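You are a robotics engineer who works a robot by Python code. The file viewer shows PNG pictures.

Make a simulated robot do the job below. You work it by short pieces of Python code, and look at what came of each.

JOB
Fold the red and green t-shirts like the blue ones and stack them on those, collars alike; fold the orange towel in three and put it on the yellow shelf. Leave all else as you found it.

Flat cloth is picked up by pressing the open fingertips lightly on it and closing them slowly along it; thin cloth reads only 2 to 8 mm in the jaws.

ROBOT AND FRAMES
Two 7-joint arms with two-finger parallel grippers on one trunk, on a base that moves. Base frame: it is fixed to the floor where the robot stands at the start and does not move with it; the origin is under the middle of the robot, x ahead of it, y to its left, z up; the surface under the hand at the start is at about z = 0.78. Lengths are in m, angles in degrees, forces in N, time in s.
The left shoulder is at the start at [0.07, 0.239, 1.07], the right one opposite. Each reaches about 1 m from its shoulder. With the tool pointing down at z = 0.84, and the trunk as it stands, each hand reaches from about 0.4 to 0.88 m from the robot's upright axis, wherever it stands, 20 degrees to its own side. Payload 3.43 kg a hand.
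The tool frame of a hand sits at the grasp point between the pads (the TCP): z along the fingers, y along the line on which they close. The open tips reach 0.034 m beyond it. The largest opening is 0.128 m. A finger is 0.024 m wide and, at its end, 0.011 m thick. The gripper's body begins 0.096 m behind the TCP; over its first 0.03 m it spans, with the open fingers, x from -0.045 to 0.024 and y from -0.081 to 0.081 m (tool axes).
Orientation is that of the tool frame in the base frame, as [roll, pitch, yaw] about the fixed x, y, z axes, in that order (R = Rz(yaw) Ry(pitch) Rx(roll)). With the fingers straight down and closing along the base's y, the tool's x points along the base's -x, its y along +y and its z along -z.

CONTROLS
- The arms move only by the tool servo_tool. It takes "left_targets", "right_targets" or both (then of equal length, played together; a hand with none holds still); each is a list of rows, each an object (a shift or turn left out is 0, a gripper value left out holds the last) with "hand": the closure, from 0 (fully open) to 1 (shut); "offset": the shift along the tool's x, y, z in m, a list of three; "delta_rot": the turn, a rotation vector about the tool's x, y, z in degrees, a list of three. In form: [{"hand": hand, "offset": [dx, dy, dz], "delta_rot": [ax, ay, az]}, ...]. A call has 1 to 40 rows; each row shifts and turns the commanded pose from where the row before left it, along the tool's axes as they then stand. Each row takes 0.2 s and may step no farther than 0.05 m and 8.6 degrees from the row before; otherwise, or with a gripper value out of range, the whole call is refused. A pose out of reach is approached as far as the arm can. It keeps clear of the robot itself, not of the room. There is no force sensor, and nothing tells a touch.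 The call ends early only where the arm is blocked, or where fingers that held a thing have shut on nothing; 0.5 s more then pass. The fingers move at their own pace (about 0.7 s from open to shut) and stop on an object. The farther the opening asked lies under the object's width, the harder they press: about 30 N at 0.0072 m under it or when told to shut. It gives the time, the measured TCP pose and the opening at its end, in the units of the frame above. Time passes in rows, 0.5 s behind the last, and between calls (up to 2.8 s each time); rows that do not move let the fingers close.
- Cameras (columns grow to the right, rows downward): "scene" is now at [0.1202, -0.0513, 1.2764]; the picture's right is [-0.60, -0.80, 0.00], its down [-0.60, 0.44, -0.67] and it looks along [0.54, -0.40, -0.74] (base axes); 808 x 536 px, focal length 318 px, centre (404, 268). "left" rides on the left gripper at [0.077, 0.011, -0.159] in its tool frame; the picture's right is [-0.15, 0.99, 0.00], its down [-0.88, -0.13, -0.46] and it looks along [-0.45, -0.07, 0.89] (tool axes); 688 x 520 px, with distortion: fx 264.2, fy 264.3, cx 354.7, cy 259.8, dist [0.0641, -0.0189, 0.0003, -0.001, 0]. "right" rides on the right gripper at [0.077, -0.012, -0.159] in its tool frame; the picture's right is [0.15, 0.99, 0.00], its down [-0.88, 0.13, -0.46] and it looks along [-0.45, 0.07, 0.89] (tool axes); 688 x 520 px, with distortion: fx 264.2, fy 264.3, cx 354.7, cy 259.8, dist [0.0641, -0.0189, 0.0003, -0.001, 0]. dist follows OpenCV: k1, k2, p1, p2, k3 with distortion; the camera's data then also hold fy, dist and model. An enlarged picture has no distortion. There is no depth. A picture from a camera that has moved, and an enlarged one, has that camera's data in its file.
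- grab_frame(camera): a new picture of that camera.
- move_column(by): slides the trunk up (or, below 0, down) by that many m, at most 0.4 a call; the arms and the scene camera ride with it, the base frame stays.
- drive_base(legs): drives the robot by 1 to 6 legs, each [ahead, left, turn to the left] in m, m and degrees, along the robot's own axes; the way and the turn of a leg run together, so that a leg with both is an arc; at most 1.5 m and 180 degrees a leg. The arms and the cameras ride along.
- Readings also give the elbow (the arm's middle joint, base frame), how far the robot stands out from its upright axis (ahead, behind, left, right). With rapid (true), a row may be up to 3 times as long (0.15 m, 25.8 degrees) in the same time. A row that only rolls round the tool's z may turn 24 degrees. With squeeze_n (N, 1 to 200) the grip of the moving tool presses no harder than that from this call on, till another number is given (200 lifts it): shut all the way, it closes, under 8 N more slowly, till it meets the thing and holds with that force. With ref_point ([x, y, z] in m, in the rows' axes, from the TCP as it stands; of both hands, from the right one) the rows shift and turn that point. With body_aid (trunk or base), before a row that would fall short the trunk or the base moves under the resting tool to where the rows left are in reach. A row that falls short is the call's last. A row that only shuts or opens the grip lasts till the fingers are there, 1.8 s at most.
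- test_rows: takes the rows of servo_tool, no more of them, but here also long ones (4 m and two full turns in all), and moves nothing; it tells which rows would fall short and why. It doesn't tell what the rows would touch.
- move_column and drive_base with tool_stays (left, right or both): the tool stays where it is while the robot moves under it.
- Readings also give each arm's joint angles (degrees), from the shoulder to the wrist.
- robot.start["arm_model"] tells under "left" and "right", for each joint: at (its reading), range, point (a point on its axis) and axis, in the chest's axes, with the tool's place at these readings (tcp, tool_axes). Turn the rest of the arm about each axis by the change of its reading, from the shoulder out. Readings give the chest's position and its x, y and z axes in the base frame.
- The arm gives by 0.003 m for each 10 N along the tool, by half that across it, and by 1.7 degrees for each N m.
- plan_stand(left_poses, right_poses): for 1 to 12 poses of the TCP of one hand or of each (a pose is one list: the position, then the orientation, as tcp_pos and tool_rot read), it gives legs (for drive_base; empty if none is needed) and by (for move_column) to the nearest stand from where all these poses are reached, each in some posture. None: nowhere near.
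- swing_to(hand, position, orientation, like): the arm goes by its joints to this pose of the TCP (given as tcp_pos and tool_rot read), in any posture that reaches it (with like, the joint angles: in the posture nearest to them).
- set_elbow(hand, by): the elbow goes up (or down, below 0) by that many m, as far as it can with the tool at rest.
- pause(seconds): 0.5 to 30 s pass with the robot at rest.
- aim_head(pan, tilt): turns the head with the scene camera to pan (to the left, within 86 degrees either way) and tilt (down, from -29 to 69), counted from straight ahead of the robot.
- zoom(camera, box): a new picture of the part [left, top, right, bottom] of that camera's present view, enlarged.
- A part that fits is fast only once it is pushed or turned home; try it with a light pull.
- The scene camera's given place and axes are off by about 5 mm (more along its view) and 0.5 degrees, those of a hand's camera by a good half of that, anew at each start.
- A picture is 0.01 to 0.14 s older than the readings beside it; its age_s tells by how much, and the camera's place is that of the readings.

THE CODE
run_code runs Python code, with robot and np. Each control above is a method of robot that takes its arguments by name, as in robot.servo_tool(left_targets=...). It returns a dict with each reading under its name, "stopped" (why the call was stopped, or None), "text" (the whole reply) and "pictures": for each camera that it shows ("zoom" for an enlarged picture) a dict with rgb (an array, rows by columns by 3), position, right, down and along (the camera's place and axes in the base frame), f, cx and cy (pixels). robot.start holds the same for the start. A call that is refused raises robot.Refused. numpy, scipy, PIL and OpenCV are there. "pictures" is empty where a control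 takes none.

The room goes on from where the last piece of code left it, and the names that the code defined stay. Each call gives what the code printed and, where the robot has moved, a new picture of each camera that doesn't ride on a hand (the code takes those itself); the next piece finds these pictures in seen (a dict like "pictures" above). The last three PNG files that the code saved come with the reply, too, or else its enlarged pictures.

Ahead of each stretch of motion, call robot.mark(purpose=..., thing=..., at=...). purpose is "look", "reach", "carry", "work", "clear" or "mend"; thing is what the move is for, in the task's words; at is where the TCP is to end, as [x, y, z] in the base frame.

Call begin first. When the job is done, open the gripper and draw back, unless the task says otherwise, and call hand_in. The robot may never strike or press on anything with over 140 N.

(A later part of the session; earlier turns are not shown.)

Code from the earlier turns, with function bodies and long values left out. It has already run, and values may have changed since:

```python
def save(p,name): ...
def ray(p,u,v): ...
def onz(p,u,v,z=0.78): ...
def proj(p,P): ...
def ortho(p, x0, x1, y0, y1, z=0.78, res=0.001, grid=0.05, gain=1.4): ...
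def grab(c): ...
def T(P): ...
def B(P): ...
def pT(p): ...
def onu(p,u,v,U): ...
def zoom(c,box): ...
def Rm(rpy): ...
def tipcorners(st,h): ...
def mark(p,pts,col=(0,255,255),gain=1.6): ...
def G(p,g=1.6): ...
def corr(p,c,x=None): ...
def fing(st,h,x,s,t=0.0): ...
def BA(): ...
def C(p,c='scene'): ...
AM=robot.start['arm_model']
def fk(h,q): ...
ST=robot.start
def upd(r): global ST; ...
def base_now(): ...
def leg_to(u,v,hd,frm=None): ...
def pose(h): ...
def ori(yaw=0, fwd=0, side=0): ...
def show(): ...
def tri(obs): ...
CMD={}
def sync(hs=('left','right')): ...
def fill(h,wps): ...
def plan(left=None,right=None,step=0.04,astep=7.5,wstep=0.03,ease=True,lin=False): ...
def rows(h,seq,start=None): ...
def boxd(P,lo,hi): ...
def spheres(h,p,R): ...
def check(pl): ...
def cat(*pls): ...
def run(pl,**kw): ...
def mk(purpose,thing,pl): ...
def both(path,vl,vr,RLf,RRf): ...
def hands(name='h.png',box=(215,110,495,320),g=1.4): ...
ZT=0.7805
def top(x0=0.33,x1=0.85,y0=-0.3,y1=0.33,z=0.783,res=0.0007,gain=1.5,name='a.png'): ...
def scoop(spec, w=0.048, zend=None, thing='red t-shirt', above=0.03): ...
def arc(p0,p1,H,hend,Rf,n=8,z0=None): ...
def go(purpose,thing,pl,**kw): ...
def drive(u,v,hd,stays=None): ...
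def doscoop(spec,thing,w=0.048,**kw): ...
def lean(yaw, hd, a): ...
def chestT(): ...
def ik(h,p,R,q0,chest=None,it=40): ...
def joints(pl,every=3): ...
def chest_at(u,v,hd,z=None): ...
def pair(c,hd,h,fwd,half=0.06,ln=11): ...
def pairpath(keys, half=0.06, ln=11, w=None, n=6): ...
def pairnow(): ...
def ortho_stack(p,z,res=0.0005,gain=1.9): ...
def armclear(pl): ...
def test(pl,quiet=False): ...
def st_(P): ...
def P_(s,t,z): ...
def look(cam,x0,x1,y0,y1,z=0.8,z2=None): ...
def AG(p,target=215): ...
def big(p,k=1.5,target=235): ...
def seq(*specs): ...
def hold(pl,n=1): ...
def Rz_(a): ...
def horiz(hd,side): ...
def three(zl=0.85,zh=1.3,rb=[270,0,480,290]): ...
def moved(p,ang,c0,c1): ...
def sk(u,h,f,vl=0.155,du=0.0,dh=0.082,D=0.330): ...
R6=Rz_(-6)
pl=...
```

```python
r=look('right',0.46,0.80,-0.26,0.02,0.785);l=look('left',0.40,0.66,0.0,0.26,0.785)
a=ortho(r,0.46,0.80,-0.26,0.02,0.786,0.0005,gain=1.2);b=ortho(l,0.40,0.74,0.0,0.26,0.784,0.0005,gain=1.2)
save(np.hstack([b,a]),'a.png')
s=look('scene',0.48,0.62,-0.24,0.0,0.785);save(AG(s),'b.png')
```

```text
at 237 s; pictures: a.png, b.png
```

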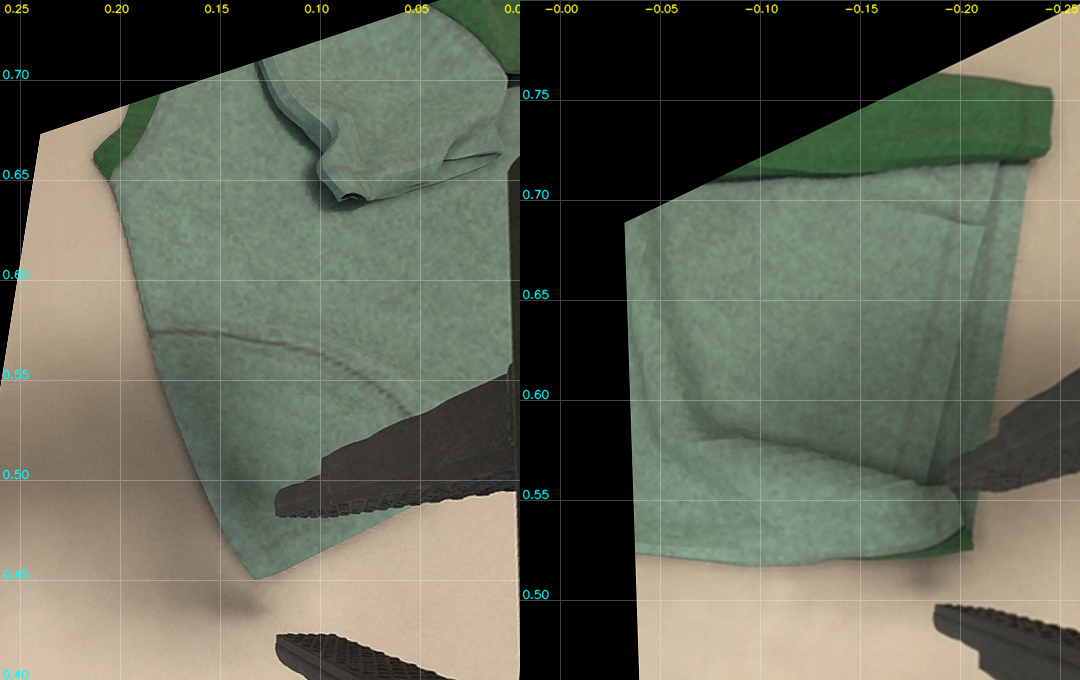

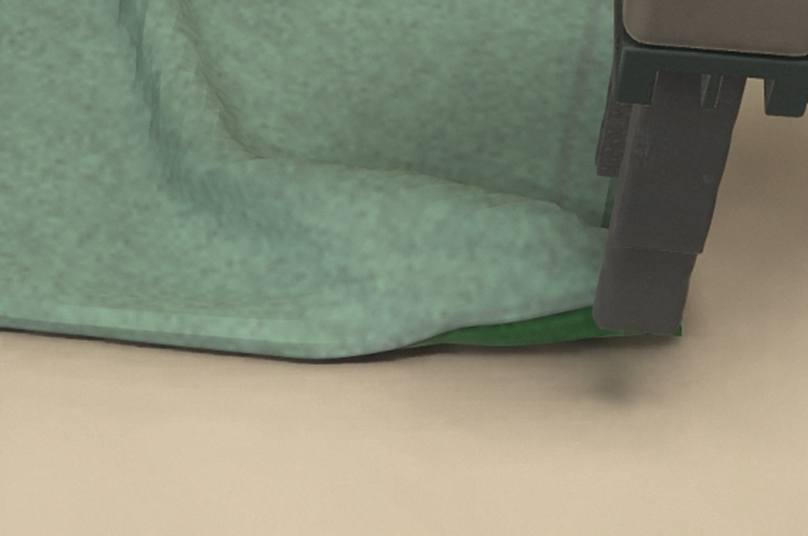

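```python
doscoop({'left':((0.479,0.124),(1,0),ori(-90,2,0),0.779),'right':((0.555,-0.185),(1,0),Rz_(-4)@ori(-90,2.5,0),0.7792)},'green t-shirt',w=0.048,above=0.025)
hands('b.png');
```

```text
12 rows {} every row is in reach
left err mm [-0.5 -0.   3.2] deg [-0.3 -0.4 -0.1] w 0.0025
right err mm [-0.6  1.5  3.3] deg [-0.  -0.1 -0. ] w 0.0035
at 240 s; pictures: scene, b.png
```

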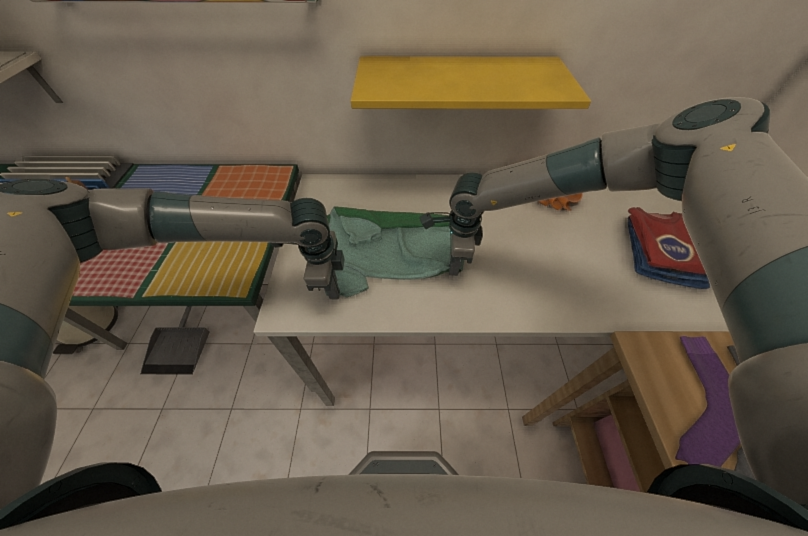

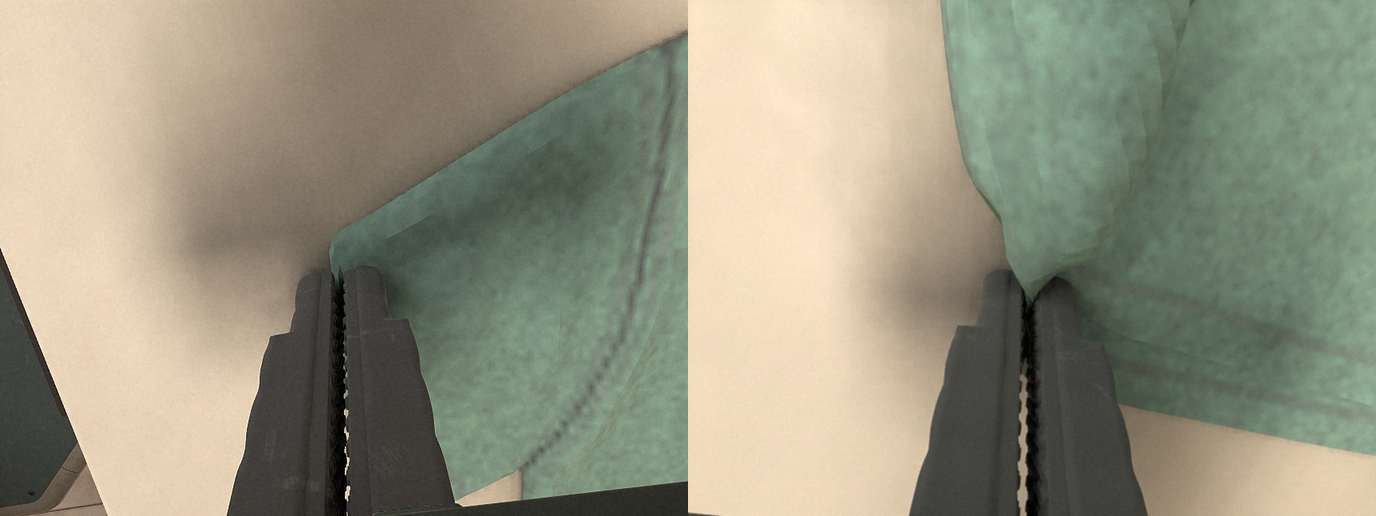

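```python
pl=plan(left=[((0.470,0.124,ZT+0.012),),((0.42,0.112,ZT+0.016),Rz_(3)@ori(-90,6,0)),((0.356,0.100,ZT+0.016),Rz_(6)@ori(-90,8,0))],
        right=[((0.545,-0.186,ZT+0.012),),((0.505,-0.195,ZT+0.016),ori(-90,6,0)),((0.452,-0.205,ZT+0.016),Rz_(3)@ori(-90,8,0))],step=0.022)
go('work','green t-shirt',pl)
top(0.30,0.85,-0.35,0.33,ZT+0.005,0.0008,1.2)
hands('b.png',box=(60,0,640,420));
```

```text
8 rows {} every row is in reach
left err mm [ 0.4  0.7 -0.3] deg [ 0.2  0.  -0.1] w 0.0025
right err mm [-1.1  1.3  0.1] deg [0.1 0.1 0. ] w 0.0035
at 242 s; pictures: scene, a.png, b.png
```

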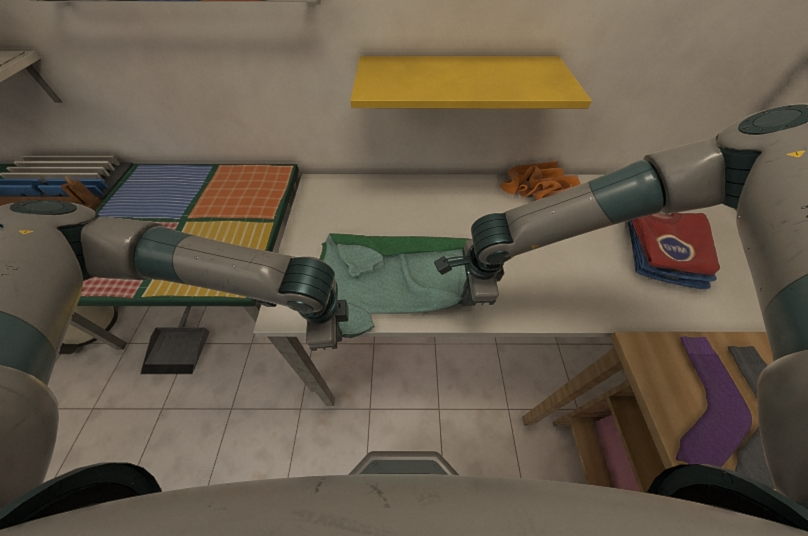

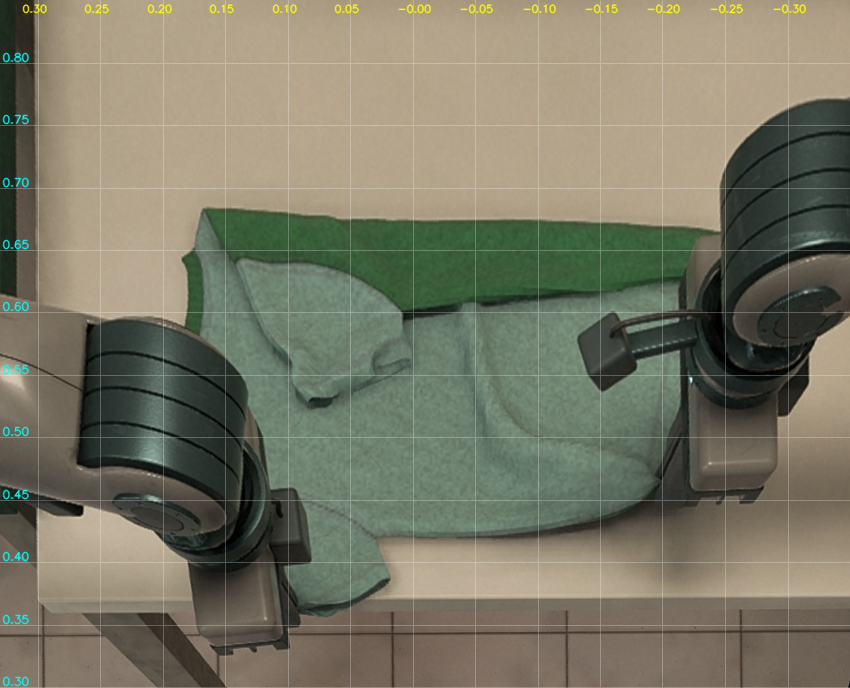

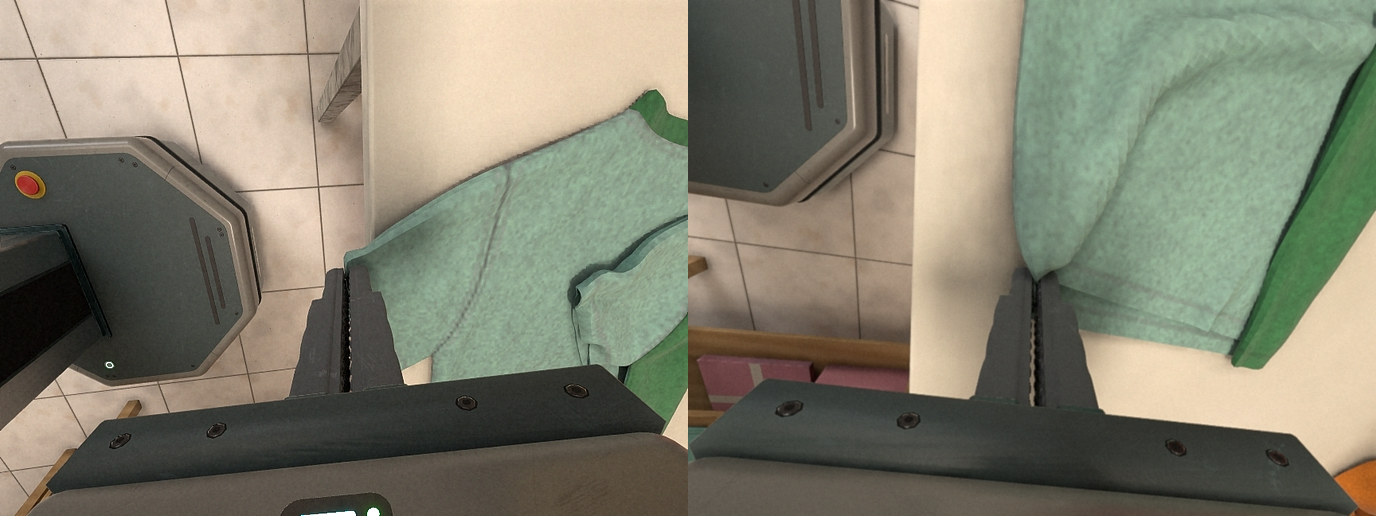

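```python
L=arc((0.356,0.100),(0.645,0.092),0.115,0.030,lambda t:Rz_(6-8*t)@ori(-90,8-28*t,0),n=10)
Rr=arc((0.452,-0.205),(0.528,-0.208),0.045,0.022,lambda t:Rz_(3-5*t)@ori(-90,8-33*t,0),n=10)
fix=lambda A,h0:[((p[0],p[1],p[2]+h0*(1+np.cos(np.pi*(i+1)/len(A)))/2),R) for i,(p,R) in enumerate(A)]
L=fix(L,0.016);Rr=fix(Rr,0.016)
pl=plan(left=L,right=Rr,step=0.028)
print(test(pl));joints(pl,4)
```

```text
17 rows {'left shelf': -0.021, 'right shelf': 0.062, 'right table': 0.099, 'left arm': -0.023, 'right arm': 0.06} left hand would fall short: row 17 (row 17: the arm is stretched; short by 0.011 m and 1.0 degrees; the last pose is in reach with the trunk moved by -0.05 m; with body_aid the robot looks for a place from which the rows are in reach)
False
left 0 [0.36 0.1  0.81] [  73.   38. -106.  129.   56.  -81.   13.] err 0.000 elb [0.33 0.43 1.16]
left 4 [0.42 0.1  0.89] [ 83.  38. -99. 120.  79. -81.  -3.] err 0.000 elb [0.35 0.42 1.22]
left 8 [0.51 0.1  0.92] [ 86.  31. -97.  96.  92. -84. -24.] err 0.000 elb [0.37 0.38 1.24]
left 12 [0.61 0.09 0.89] [ 83.  18. -96.  61.  97. -89. -48.] err 0.000 elb [0.4  0.29 1.21]
left 15 [0.64 0.09 0.82] [ 76.  -2. -97.  13.  98. -93. -77.] err 0.003 elb [0.4  0.12 1.16]
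left 16 [0.64 0.09 0.81] [ 75.  -2. -97.  13.  98. -93. -77.] err 0.011 elb [0.4  0.11 1.15]
right 0 [ 0.45 -0.21  0.8 ] [  90.   31. -124.  114. -113.   58.   -2.] err 0.000 elb [ 0.37 -0.49  1.25]
right 4 [ 0.47 -0.21  0.83] [  93.   30. -122.  106.  -94.   60.  -16.] err 0.000 elb [ 0.38 -0.48  1.28]
right 8 [ 0.49 -0.21  0.84] [  92.   28. -119.   94.  -80.   66.  -29.] err 0.000 elb [ 0.39 -0.46  1.27]
right 12 [ 0.52 -0.21  0.83] [  88.   23. -117.   79.  -71.   73.  -40.] err 0.000 elb [ 0.4  -0.43  1.24]
right 16 [ 0.53 -0.21  0.8 ] [  83.   18. -116.   62.  -65.   80.  -50.] err 0.000 elb [ 0.4 -0.4  1.2]
at 242 s; pictures: scene
```

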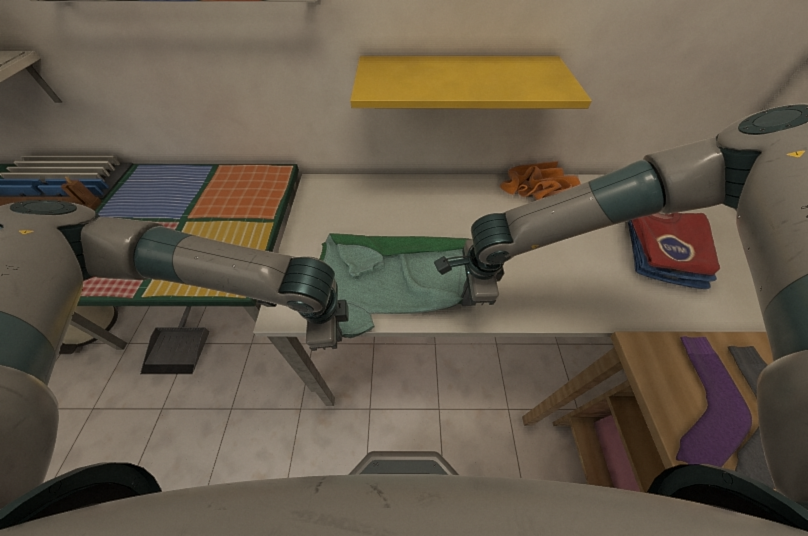

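```python
L=fix(arc((0.356,0.100),(0.645,0.092),0.115,0.030,lambda t:Rz_(6-8*t)@ori(-90,8-12*t,-9*t),n=10),0.016)
pl=plan(left=L,right=Rr,step=0.028)
go('work','green t-shirt',pl)
top(0.38,0.80,-0.32,0.30,ZT+0.008,0.0007,1.2)
hands('b.png',box=(60,0,640,420));
```

```text
16 rows {'left shelf': 0.049, 'right shelf': 0.062, 'right table': 0.099, 'left arm': 0.047, 'right arm': 0.061} every row is in reach
left err mm [0.  0.2 0.2] deg [ 0.1 -0.4  0.2] w 0.0025
right err mm [-1.1  1.8  0.4] deg [ 0.1 -0.3 -0. ] w 0.0032
at 246 s; pictures: scene, a.png, b.png
```

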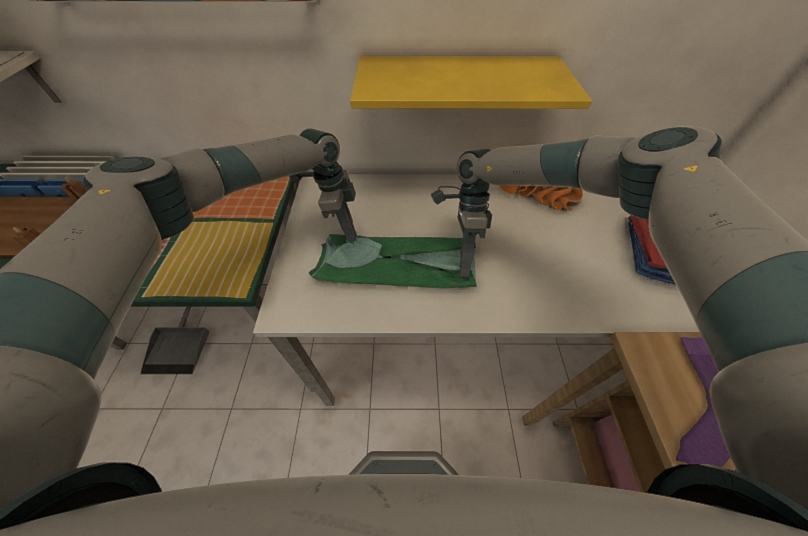

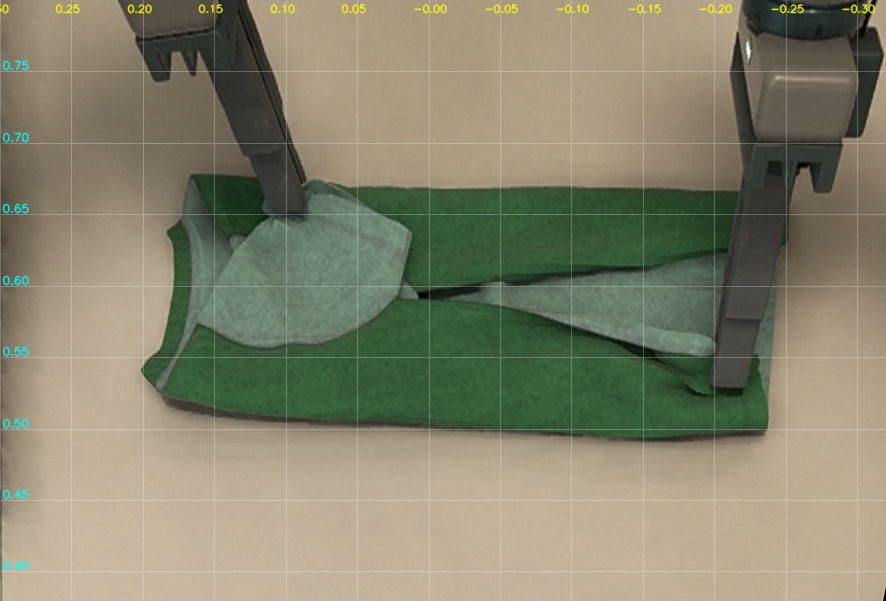

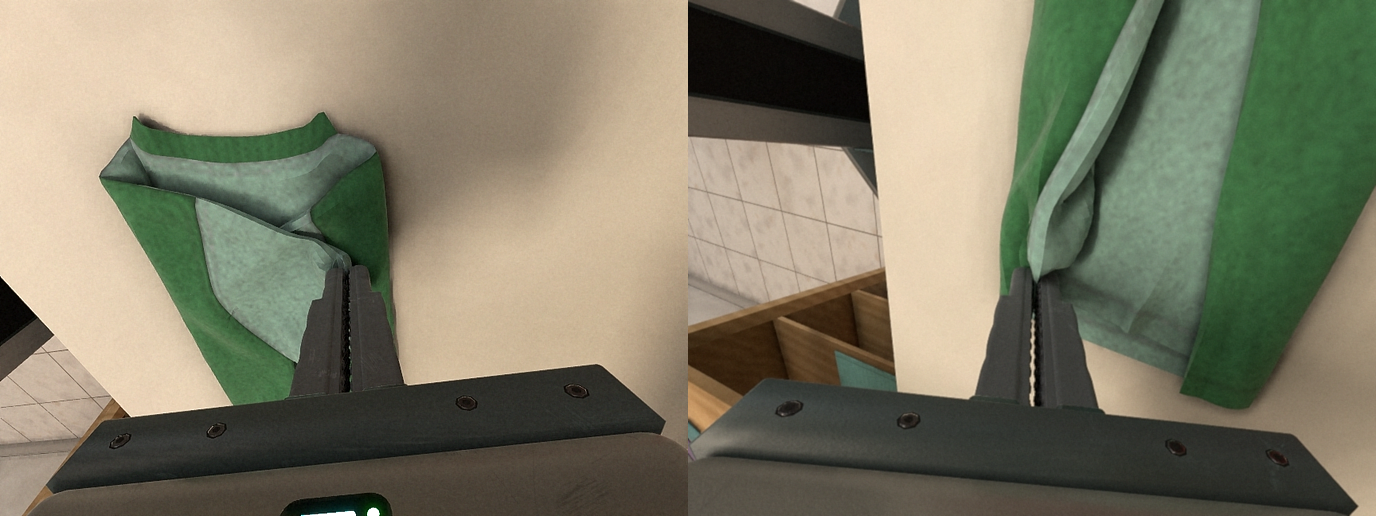

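```python
for h in('left','right'): print(h,[j['range'] for j in robot.start['arm_model'][h]['joints']] if 'joints' in robot.start['arm_model'][h] else robot.start['arm_model'][h])
R2=Rz_(-2)
pl=seq((dict(left=[((0.633,0.092,ZT+0.026),)],right=[((0.524,-0.208,ZT+0.021),)]),dict(step=0.012,ease=False)),
       (dict(left=[((0.652,0.092,ZT+0.028),None,0.042)],right=[((0.542,-0.208,ZT+0.030),R2@ori(-90,-22,0),0.042)]),dict(wstep=0.014,ease=False)),
       (dict(left=[((0.680,0.092,ZT+0.024),R2@ori(-90,2,-9),0.046),((0.69,0.10,ZT+0.05),R2@ori(-90,8,-9),0.046),((0.64,0.13,ZT+0.10),R2@ori(-90,8,-9),0.046)],
             right=[((0.575,-0.208,ZT+0.025),R2@ori(-90,-6,0),0.046),((0.592,-0.215,ZT+0.05),R2@ori(-90,0,0),0.046),((0.58,-0.25,ZT+0.09),R2@ori(-80,4,0),0.046)]),dict(step=0.025)))
print(test(pl))
```

```text
left {'at': [100.55, 3.04, -88.92, 55.9, 97.78, -97.13, 53.55], 'range': [[-66.0, 170.0], [-23.0, 147.0], [-147.0, 147.0], [2.0, 144.0], [-164.0, 164.0], [-115.0, 115.0], [-172.0, 172.0]], 'point': [[0.066, 0.1655, 0.0003], [0.066, 0.2417, 0.0001], [0.1921, 0.2485, 0.0241], [0.4879, 0.2319, 0.081], [0.5771, 0.1658, 0.0994], [0.7121, -0.0166, 0.1291], [0.7125, -0.0167, 0.0741]], 'axis': [[0.0, -1.0, 0.0021], [-0.1868, 0.002, 0.9824], [-0.981, -0.0534, -0.1864], [0.1877, -0.0209, -0.982], [-0.5902, 0.7968, -0.1298], [-0.8033, -0.5955, -0.0031], [-0.0058, 0.0027, 1.0]], 'slides': [False, False, False, False, False, False, False], 'tcp': [0.7135, -0.0172, -0.1069], 'tool_axes': [[-1.0, -0.0018, -0.0058], [-0.0018, 1.0, -0.0027], [0.0058, -0.0027, -1.0]]}
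right {'at': [142.43, 83.51, -122.61, 127.57, -73.82, 102.11, -135.88], 'range': [[-66.0, 170.0], [-23.0, 147.0], [-147.0, 147.0], [2.0, 144.0], [-164.0, 164.0], [-115.0, 115.0], [-172.0, 172.0]], 'point': [[0.066, -0.1611, 0.0009], [0.066, -0.2372, 0.0011], [0.0748, -0.3649, 0.0129], [0.126, -0.6597, 0.0515], [0.2218, -0.61, 0.0835], [0.3821, -0.454, 0.132], [0.3824, -0.4542, 0.077]], 'axis': [[0.0, -1.0, 0.0021], [0.7949, -0.0013, -0.6067], [0.0686, -0.9934, 0.092], [-0.3447, 0.0629, 0.9366], [0.7002, 0.6817, 0.2119], [-0.6965, 0.7175, -0.007], [0.0065, -0.0035, -1.0]], 'slides': [False, False, False, False, False, False, False], 'tcp': [0.3836, -0.4548, -0.104], 'tool_axes': [[-1.0, -0.0004, -0.0065], [-0.0004, 1.0, -0.0035], [0.0065, -0.0035, -1.0]]}
13 rows {'left shelf': 0.048, 'right shelf': 0.054, 'right table': 0.098, 'left arm': 0.046, 'right arm': 0.052} every row is in reach
True
at 246 s; pictures: scene
```

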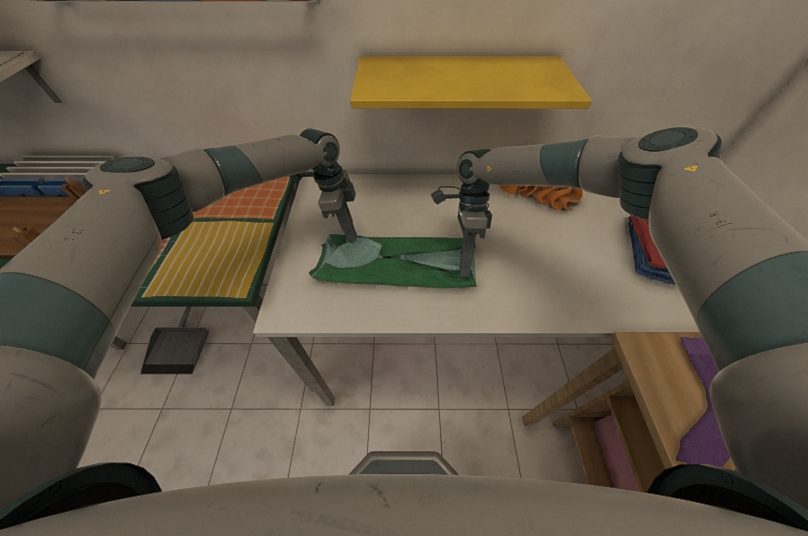

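```python
pl=seq((dict(left=[((0.633,0.092,ZT+0.026),)],right=[((0.524,-0.208,ZT+0.021),)]),dict(step=0.012,ease=False)),
       (dict(left=[((0.652,0.092,ZT+0.028),None,0.042)],right=[((0.542,-0.208,ZT+0.030),R2@ori(-90,-22,0),0.042)]),dict(wstep=0.014,ease=False)),
       (dict(left=[((0.680,0.092,ZT+0.024),R2@ori(-90,2,-9),0.046),((0.68,0.092,ZT+0.06),ori(-98,8,-9),0.048),((0.53,0.04,ZT+0.11),ori(-135,6,-9),0.048)],
             right=[((0.575,-0.208,ZT+0.025),R2@ori(-90,-6,0),0.046),((0.580,-0.225,ZT+0.06),ori(-98,0,0),0.050),((0.42,-0.35,ZT+0.11),ori(-130,4,6),0.058)]),dict(step=0.03)))
go('clear','green t-shirt',pl)
top(0.38,0.80,-0.32,0.30,ZT+0.008,0.0007,1.2)
hands('b.png',box=(60,0,640,420));
```

```text
18 rows {'left shelf': 0.047, 'right shelf': 0.054, 'right table': 0.098, 'left arm': 0.045, 'right arm': 0.052} every row is in reach
left err mm [-0.1  0.7  0.3] deg [-0.2 -0.3  0. ] w 0.0462
right err mm [-0.5  0.9 -0.1] deg [ 0.1 -0.1 -0. ] w 0.0587
at 251 s; pictures: scene, a.png, b.png
```

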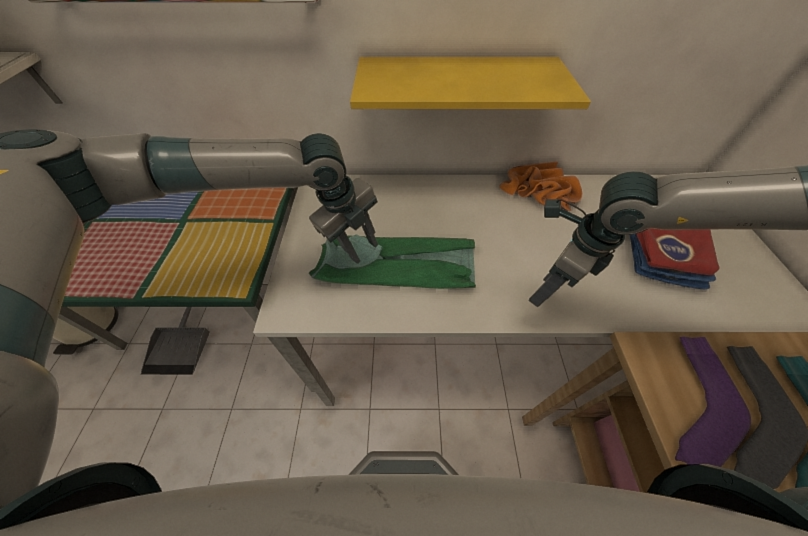

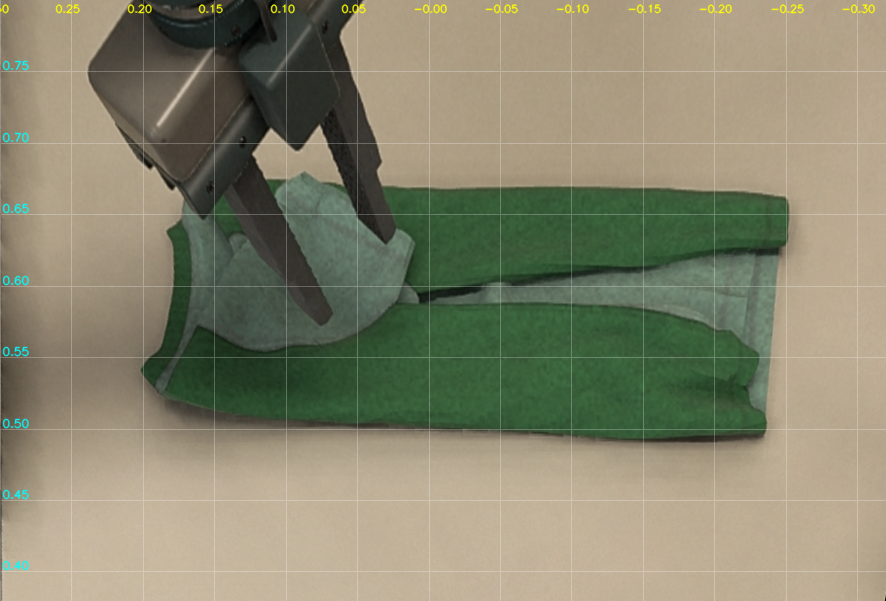

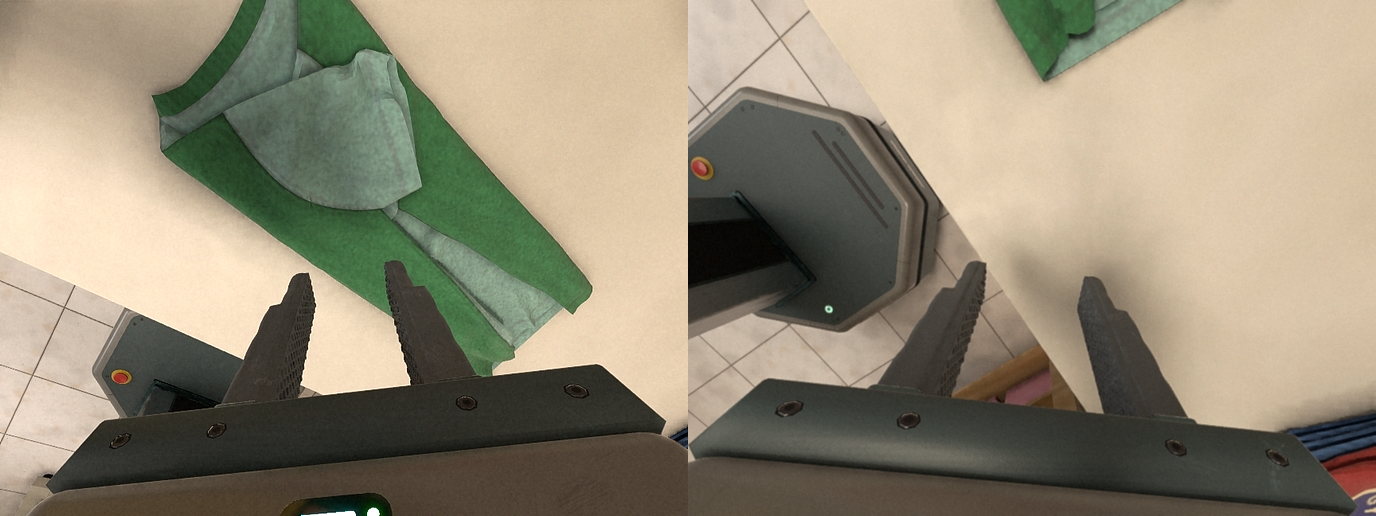

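```python
def trial(h,poses,chest,q0):
    q=np.array(q0);worst=0;cl=9;mq4=999;mg=999;rg=np.array(AM[h]['range'])
    for p,R in poses:
        p=np.array(p);q,e,el=ik(h,p,R,q,chest,it=80);worst=max(worst,e);mq4=min(mq4,q[3]);mg=min(mg,np.minimum(q-rg[:,0],rg[:,1]-q).min())
        pts=fk(h,q)[2]@chest[1].T+chest[0]
        for a,b,r in((pts[2],pts[3],.07),(pts[3],pts[5],.06)):
            for t in np.linspace(0,1,6): cl=min(cl,boxd(a+(b-a)*t,(.738,-.449,1.12),(.99,.064,1.138))-r)
        cl=min(cl,min(boxd(P,(.738,-.449,1.12),(.99,.064,1.138))-r for P,r in spheres(h,p,R)))
    return dict(err=round(worst,4),shelf=round(cl,3),q4=round(mq4),marg=round(mg)),q.round(0)
A=[((0.585,-0.225,ZT),ori(-180,3,0))]+arc((0.588,-0.208),(0.592,0.15),0.145,0.03,lambda t:ori(-180,3,-36*t),n=8)
pa,pb=pair((0.583,-0.02),-90,0.005,7,0.057,11)
for st in[(0.0,-0.09,-8),(0.02,-0.09,-10),(0.03,-0.05,-15),(0.04,-0.03,-20),(0.05,0.0,-25)]:
    ch=chest_at(*st)
    r,q=trial('left',A,ch,ST['left_joint angles']);print(st,r,trial('left',[pa],ch,q),trial('right',[pb],ch,ST['right_joint angles']))
print(ST['chest position'],T(ST['chest position']))
```

```text
(0.0, -0.09, -8) {'err': np.float64(0.0003), 'shelf': np.float64(0.039), 'q4': 79, 'marg': 13} ({'err': np.float64(0.0001), 'shelf': np.float64(0.026), 'q4': 76, 'marg': 42}, array([  78.,   28., -105.,   76.,   98.,  -68., -126.])) ({'err': np.float64(0.0), 'shelf': np.float64(0.171), 'q4': 86, 'marg': 15}, array([  76.,   -8., -110.,   86., -114.,   79.,   94.]))
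(0.02, -0.09, -10) {'err': np.float64(0.0002), 'shelf': np.float64(0.039), 'q4': 84, 'marg': 14} ({'err': np.float64(0.0), 'shelf': np.float64(0.025), 'q4': 83, 'marg': 40}, array([  79.,   32., -107.,   83.,   97.,  -65., -122.])) ({'err': np.float64(0.0), 'shelf': np.float64(0.171), 'q4': 88, 'marg': 14}, array([  76.,   -9., -110.,   88., -115.,   80.,   96.]))
(0.03, -0.05, -15) {'err': np.float64(0.0002), 'shelf': np.float64(0.039), 'q4': 85, 'marg': 21} ({'err': np.float64(0.0), 'shelf': np.float64(0.025), 'q4': 88, 'marg': 40}, array([  78.,   36., -107.,   88.,   95.,  -64., -115.])) ({'err': np.float64(0.0), 'shelf': np.float64(0.171), 'q4': 91, 'marg': 14}, array([  75.,   -9., -111.,   91., -116.,   80.,   94.]))
(0.04, -0.03, -20) {'err': np.float64(0.0002), 'shelf': np.float64(0.039), 'q4': 88, 'marg': 16} ({'err': np.float64(0.0), 'shelf': np.float64(0.02), 'q4': 93, 'marg': 38}, array([  79.,   41., -109.,   93.,   93.,  -61., -109.])) ({'err': np.float64(0.0), 'shelf': np.float64(0.171), 'q4': 92, 'marg': 12}, array([  75.,  -11., -111.,   92., -117.,   80.,   91.]))
(0.05, 0.0, -25) {'err': np.float64(0.0002), 'shelf': np.float64(0.039), 'q4': 90, 'marg': 12} ({'err': np.float64(0.0), 'shelf': np.float64(0.015), 'q4': 98, 'marg': 38}, array([  79.,   44., -109.,   98.,   91.,  -60., -103.])) ({'err': np.float64(0.0), 'shelf': np.float64(0.171), 'q4': 93, 'marg': 11}, array([  75.,  -12., -111.,   93., -118.,   80.,   89.]))
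[-0.0885, -0.0232, 1.2714] [-0.0734 -0.0547  1.2714]
at 251 s; pictures: none, as the robot has not moved
```

```python
robot.mark(purpose='reach',thing='green t-shirt',at=B([0.585,-0.23,ZT+0.034]).round(3).tolist())
drive(-0.005,-0.08,-6)
show()
Z=top(0.42,0.76,-0.32,0.26,ZT+0.005,0.0007,1.2)
```

```text
base [-0.0023 -0.0811 -6.3   ]
t 253.0 base [-0.0023 -0.0811 -6.3   ] chest z 1.2714 head [-0.1, 52.0]
left tcp [ 0.6137 -0.0489  0.9237] tip [ 0.6168 -0.0546  0.8903] z [ 0.09 -0.17 -0.98] x [ 0.78  0.63 -0.04] w 0.0462 q [83.2, 32.5, -98.3, 103.9, 77.8, -69.2, -61.1] elb [0.49 0.31 1.22]
right tcp [ 0.4606 -0.4332  0.9241] tip [ 0.4634 -0.4299  0.8904] z [ 0.08  0.1  -0.99] x [0.72 0.68 0.13] w 0.0587 q [100.1, 58.5, -122.9, 123.5, -101.0, 59.6, 16.4] elb [ 0.25 -0.7   1.3 ]
at 253 s; pictures: scene, a.png
```

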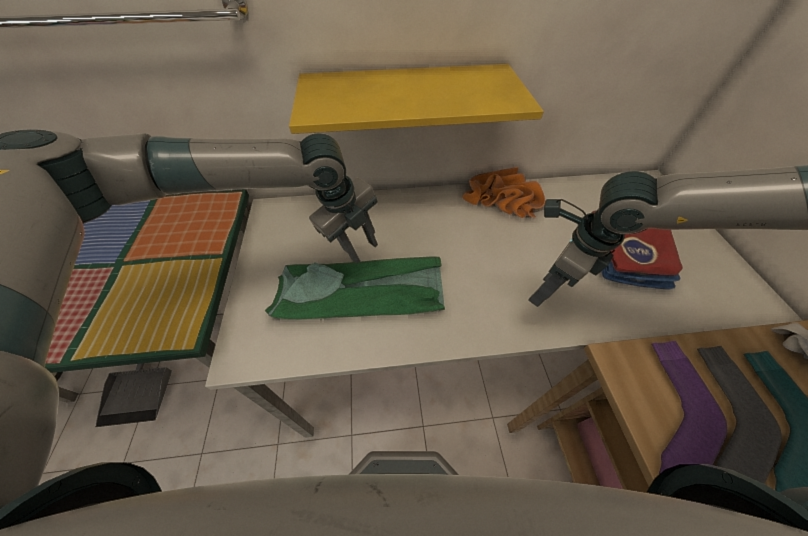

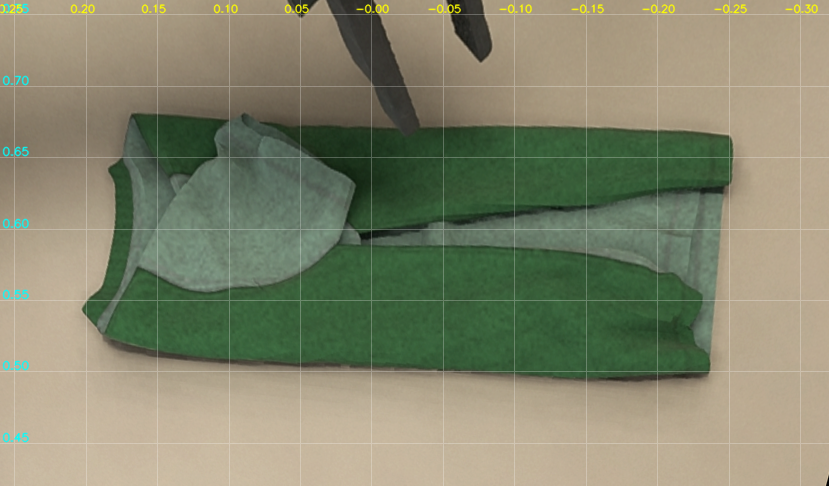

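```python
Rh=ori(-180,0,2)
a,b,c=scoop({'left':((0.587,-0.206),(0,1),Rh,0.779)},0.05,above=0.04)
a['left']=[((0.595,-0.18,ZT+0.085),ori(-168,2,-2),0.05)]+a['left']
pl=hold(seq((a,dict(step=0.035)),(b,dict(step=0.006,ease=False)),(c,dict(wstep=0.0065,ease=False))))
go('reach','green t-shirt',pl)
save(G(zoom('left',(150,60,560,380)),1.3),'a.png')
```

```text
19 rows {'left shelf': 0.035, 'hands': 0.078, 'left arm': 0.087} every row is in reach
left err mm [-0.9 -3.1  3.3] deg [-0.  -0.1 -0.2] w 0.0063
at 257 s; pictures: scene, a.png
```

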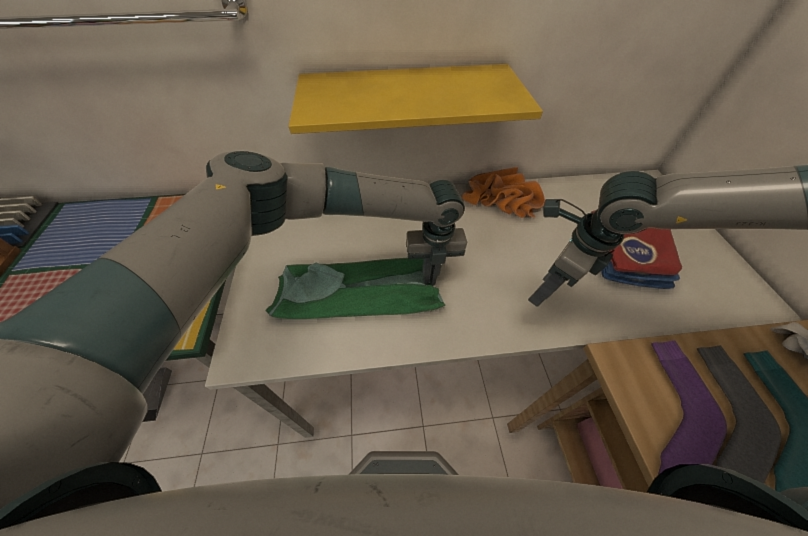

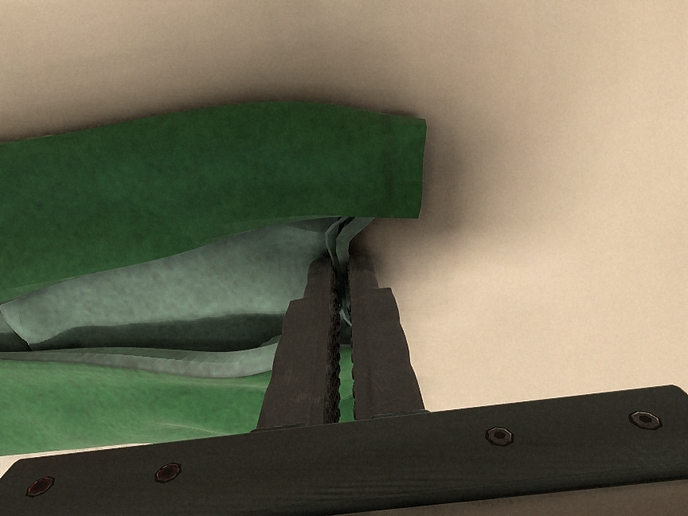

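```python
A=arc((0.587,-0.209),(0.598,0.145),0.145,0.036,lambda t:ori(-180,2*np.sin(np.pi*t),2-38*t),n=10)
pl=plan(left=A,step=0.03)
go('work','green t-shirt',pl)
Z=top(0.42,0.76,-0.12,0.26,ZT+0.02,0.0005,1.3)
save(G(grab('left'),1.3),'b.png')
```

```text
19 rows {'left shelf': 0.031, 'left table': 0.088, 'left arm': 0.095} every row is in reach
left err mm [ 0.   0.5 -0.7] deg [-0.1 -0.2  0.3] w 0.003
at 262 s; pictures: scene, a.png, b.png
```

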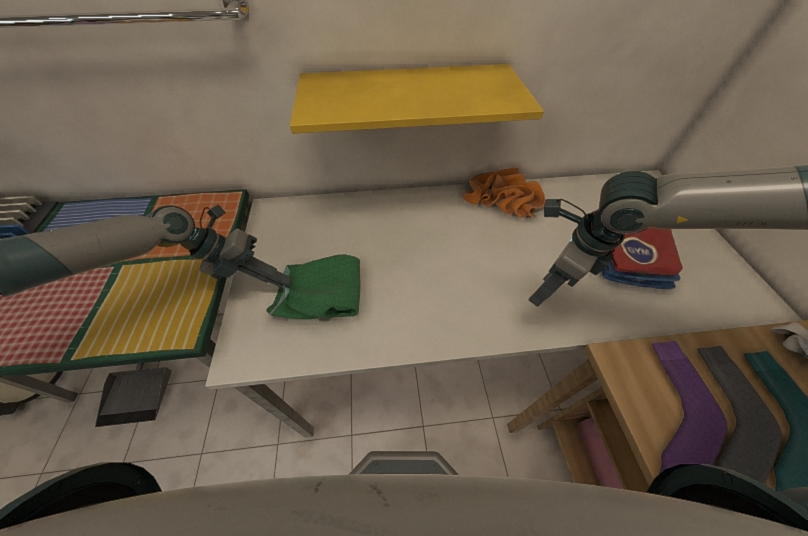

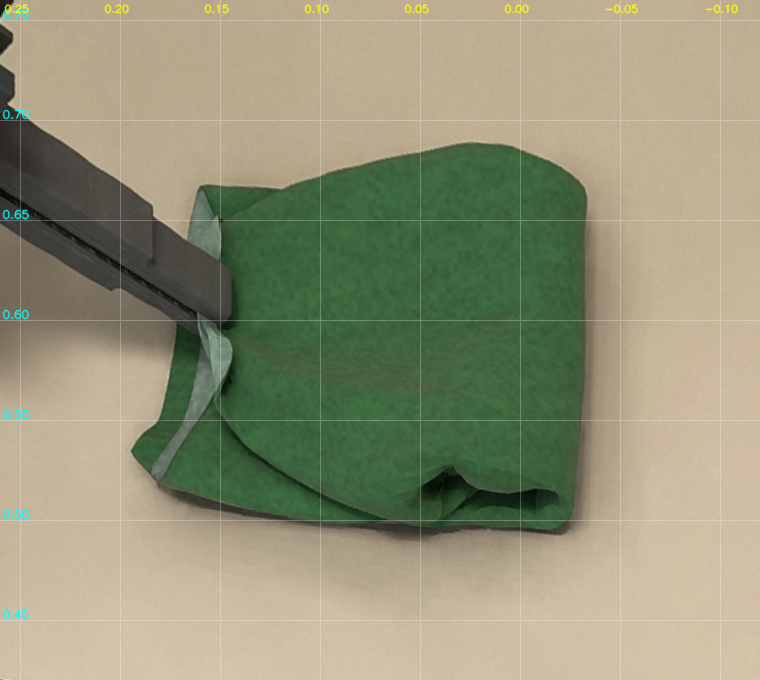

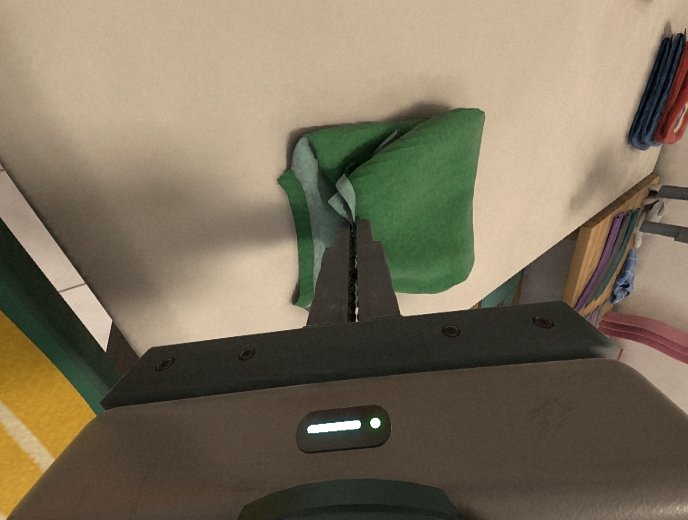

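```python
l=look('left',0.49,0.70,-0.05,0.21,0.785,0.83);save(AG(l),'a.png')
s=look('scene',0.49,0.70,-0.05,0.21,0.785,0.83);save(AG(s),'b.png')
save(AG(grab('right')),'c.png')
```

```text
at 262 s; pictures: a.png, b.png, c.png
```

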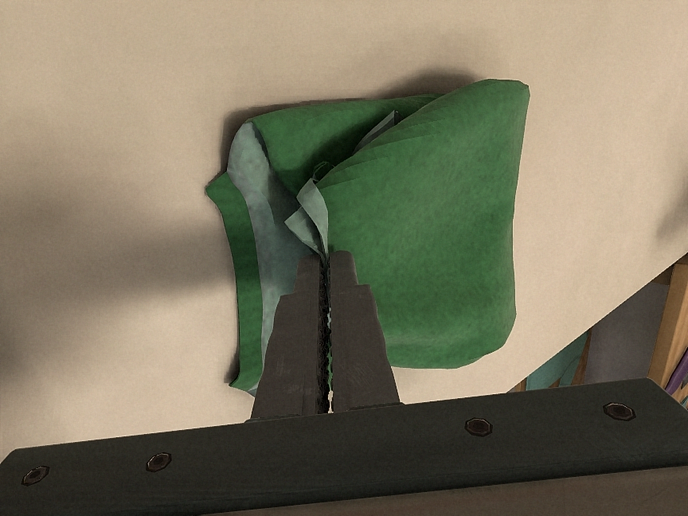

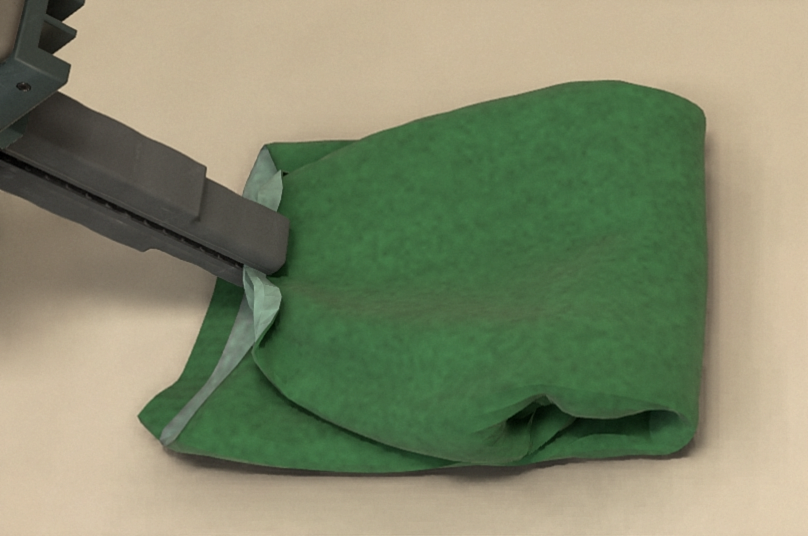

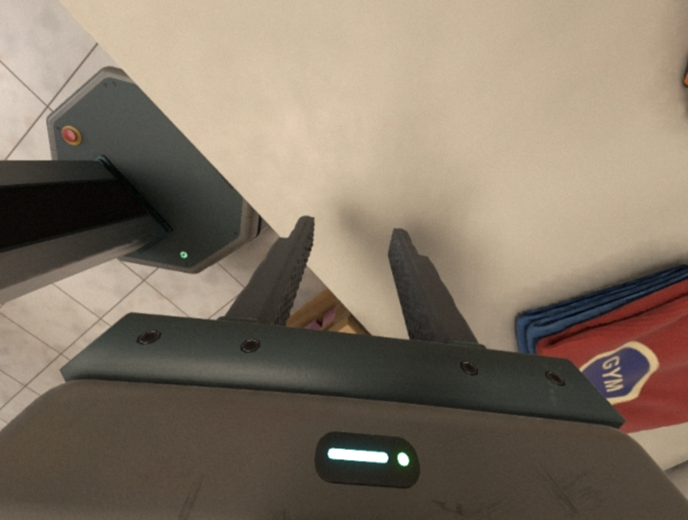

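```python
pl=seq((dict(left=[((0.598,0.162,ZT+0.046),ori(-180,0,-32),0.042)]),dict(wstep=0.014,ease=False)),
       (dict(left=[((0.598,0.190,ZT+0.040),ori(-180,0,-16),0.048),((0.60,0.19,ZT+0.075),ori(-180,0,-8),0.052)]),dict(step=0.022,ease=False)))
keep={h:list(v) for h,v in CMD.items()}
pl['right']=[tuple(CMD['right'])]*len(pl['left'])
CMD['left']=list(pl['left'][-1])
a,b=pair((0.581,-0.022),-92,0.07,-7,0.057,11)
p2=plan(left=[((0.62,0.10,ZT+0.095),ori(-181,-4,0),0.058),(a[0],a[1],0.058)],right=[((0.49,-0.20,ZT+0.10),ori(-160,8,8),0.058),(b[0],b[1],0.058)],step=0.045)
CMD.update(keep);pl=cat(pl,p2)
go('reach','green t-shirt',pl)
Z=top(0.42,0.76,-0.12,0.26,ZT+0.015,0.0005,1.3)
hands('b.png',box=(100,40,620,400));
```

```text
18 rows {'left shelf': -0.008, 'left table': 0.094, 'hands': 0.03, 'left arm': -0.009} every row is in reach
Traceback (most recent call last):
  File "code105", line 10, in <module>
    go('reach','green t-shirt',pl)
    ~~^^^^^^^^^^^^^^^^^^^^^^^^^^^^
  File "code25", line 8, in go
    if not test(pl): raise RuntimeError('not run')
                     ^^^^^^^^^^^^^^^^^^^^^^^^^^^^^
RuntimeError: not run
at 262 s; pictures: scene
```

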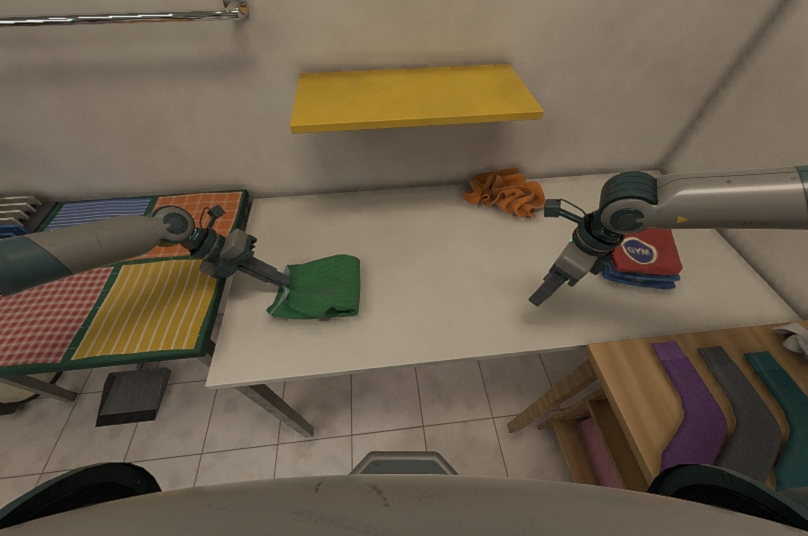

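```python
def pair2(c,hd,h,fwd,half=0.057,ln=10,s0=0):
    Rz=Rz_(hd);c=np.array([c[0],c[1],ZT+h])
    return (c+Rz@[0,half,0],Rz@ori(-90,fwd,s0-ln)),(c+Rz@[0,-half,0],Rz@ori(-90,fwd,s0+ln))
pl=seq((dict(left=[((0.598,0.162,ZT+0.046),ori(-180,0,-32),0.042)]),dict(wstep=0.014,ease=False)),
       (dict(left=[((0.598,0.190,ZT+0.040),ori(-180,0,-16),0.048),((0.60,0.19,ZT+0.075),ori(-180,0,-8),0.052)]),dict(step=0.022,ease=False)))
keep={h:list(v) for h,v in CMD.items()}
pl['right']=[tuple(CMD['right'])]*len(pl['left'])
CMD['left']=list(pl['left'][-1])
a,b=pair2((0.581,-0.022),-92,0.062,-7,0.057,9.5,6)
p2=plan(left=[((0.618,0.10,ZT+0.09),ori(-181,0,0),0.058),(a[0],a[1],0.058)],right=[((0.49,-0.20,ZT+0.10),ori(-160,10,8),0.058),(b[0],b[1],0.058)],step=0.045)
CMD.update(keep);pl=cat(pl,p2)
go('reach','green t-shirt',pl)
Z=top(0.42,0.76,-0.12,0.26,ZT+0.015,0.0005,1.3)
hands('b.png',box=(100,40,620,400));
```

```text
18 rows {'left shelf': 0.022, 'left table': 0.094, 'hands': 0.019, 'left arm': 0.026} every row is in reach
left err mm [-0.1 -0.3  0.2] deg [-0.1 -0.1  0.1] w 0.059
right err mm [-0.2 -0.   0.2] deg [ 0.1 -0.1  0.2] w 0.0587
at 267 s; pictures: scene, a.png, b.png
```

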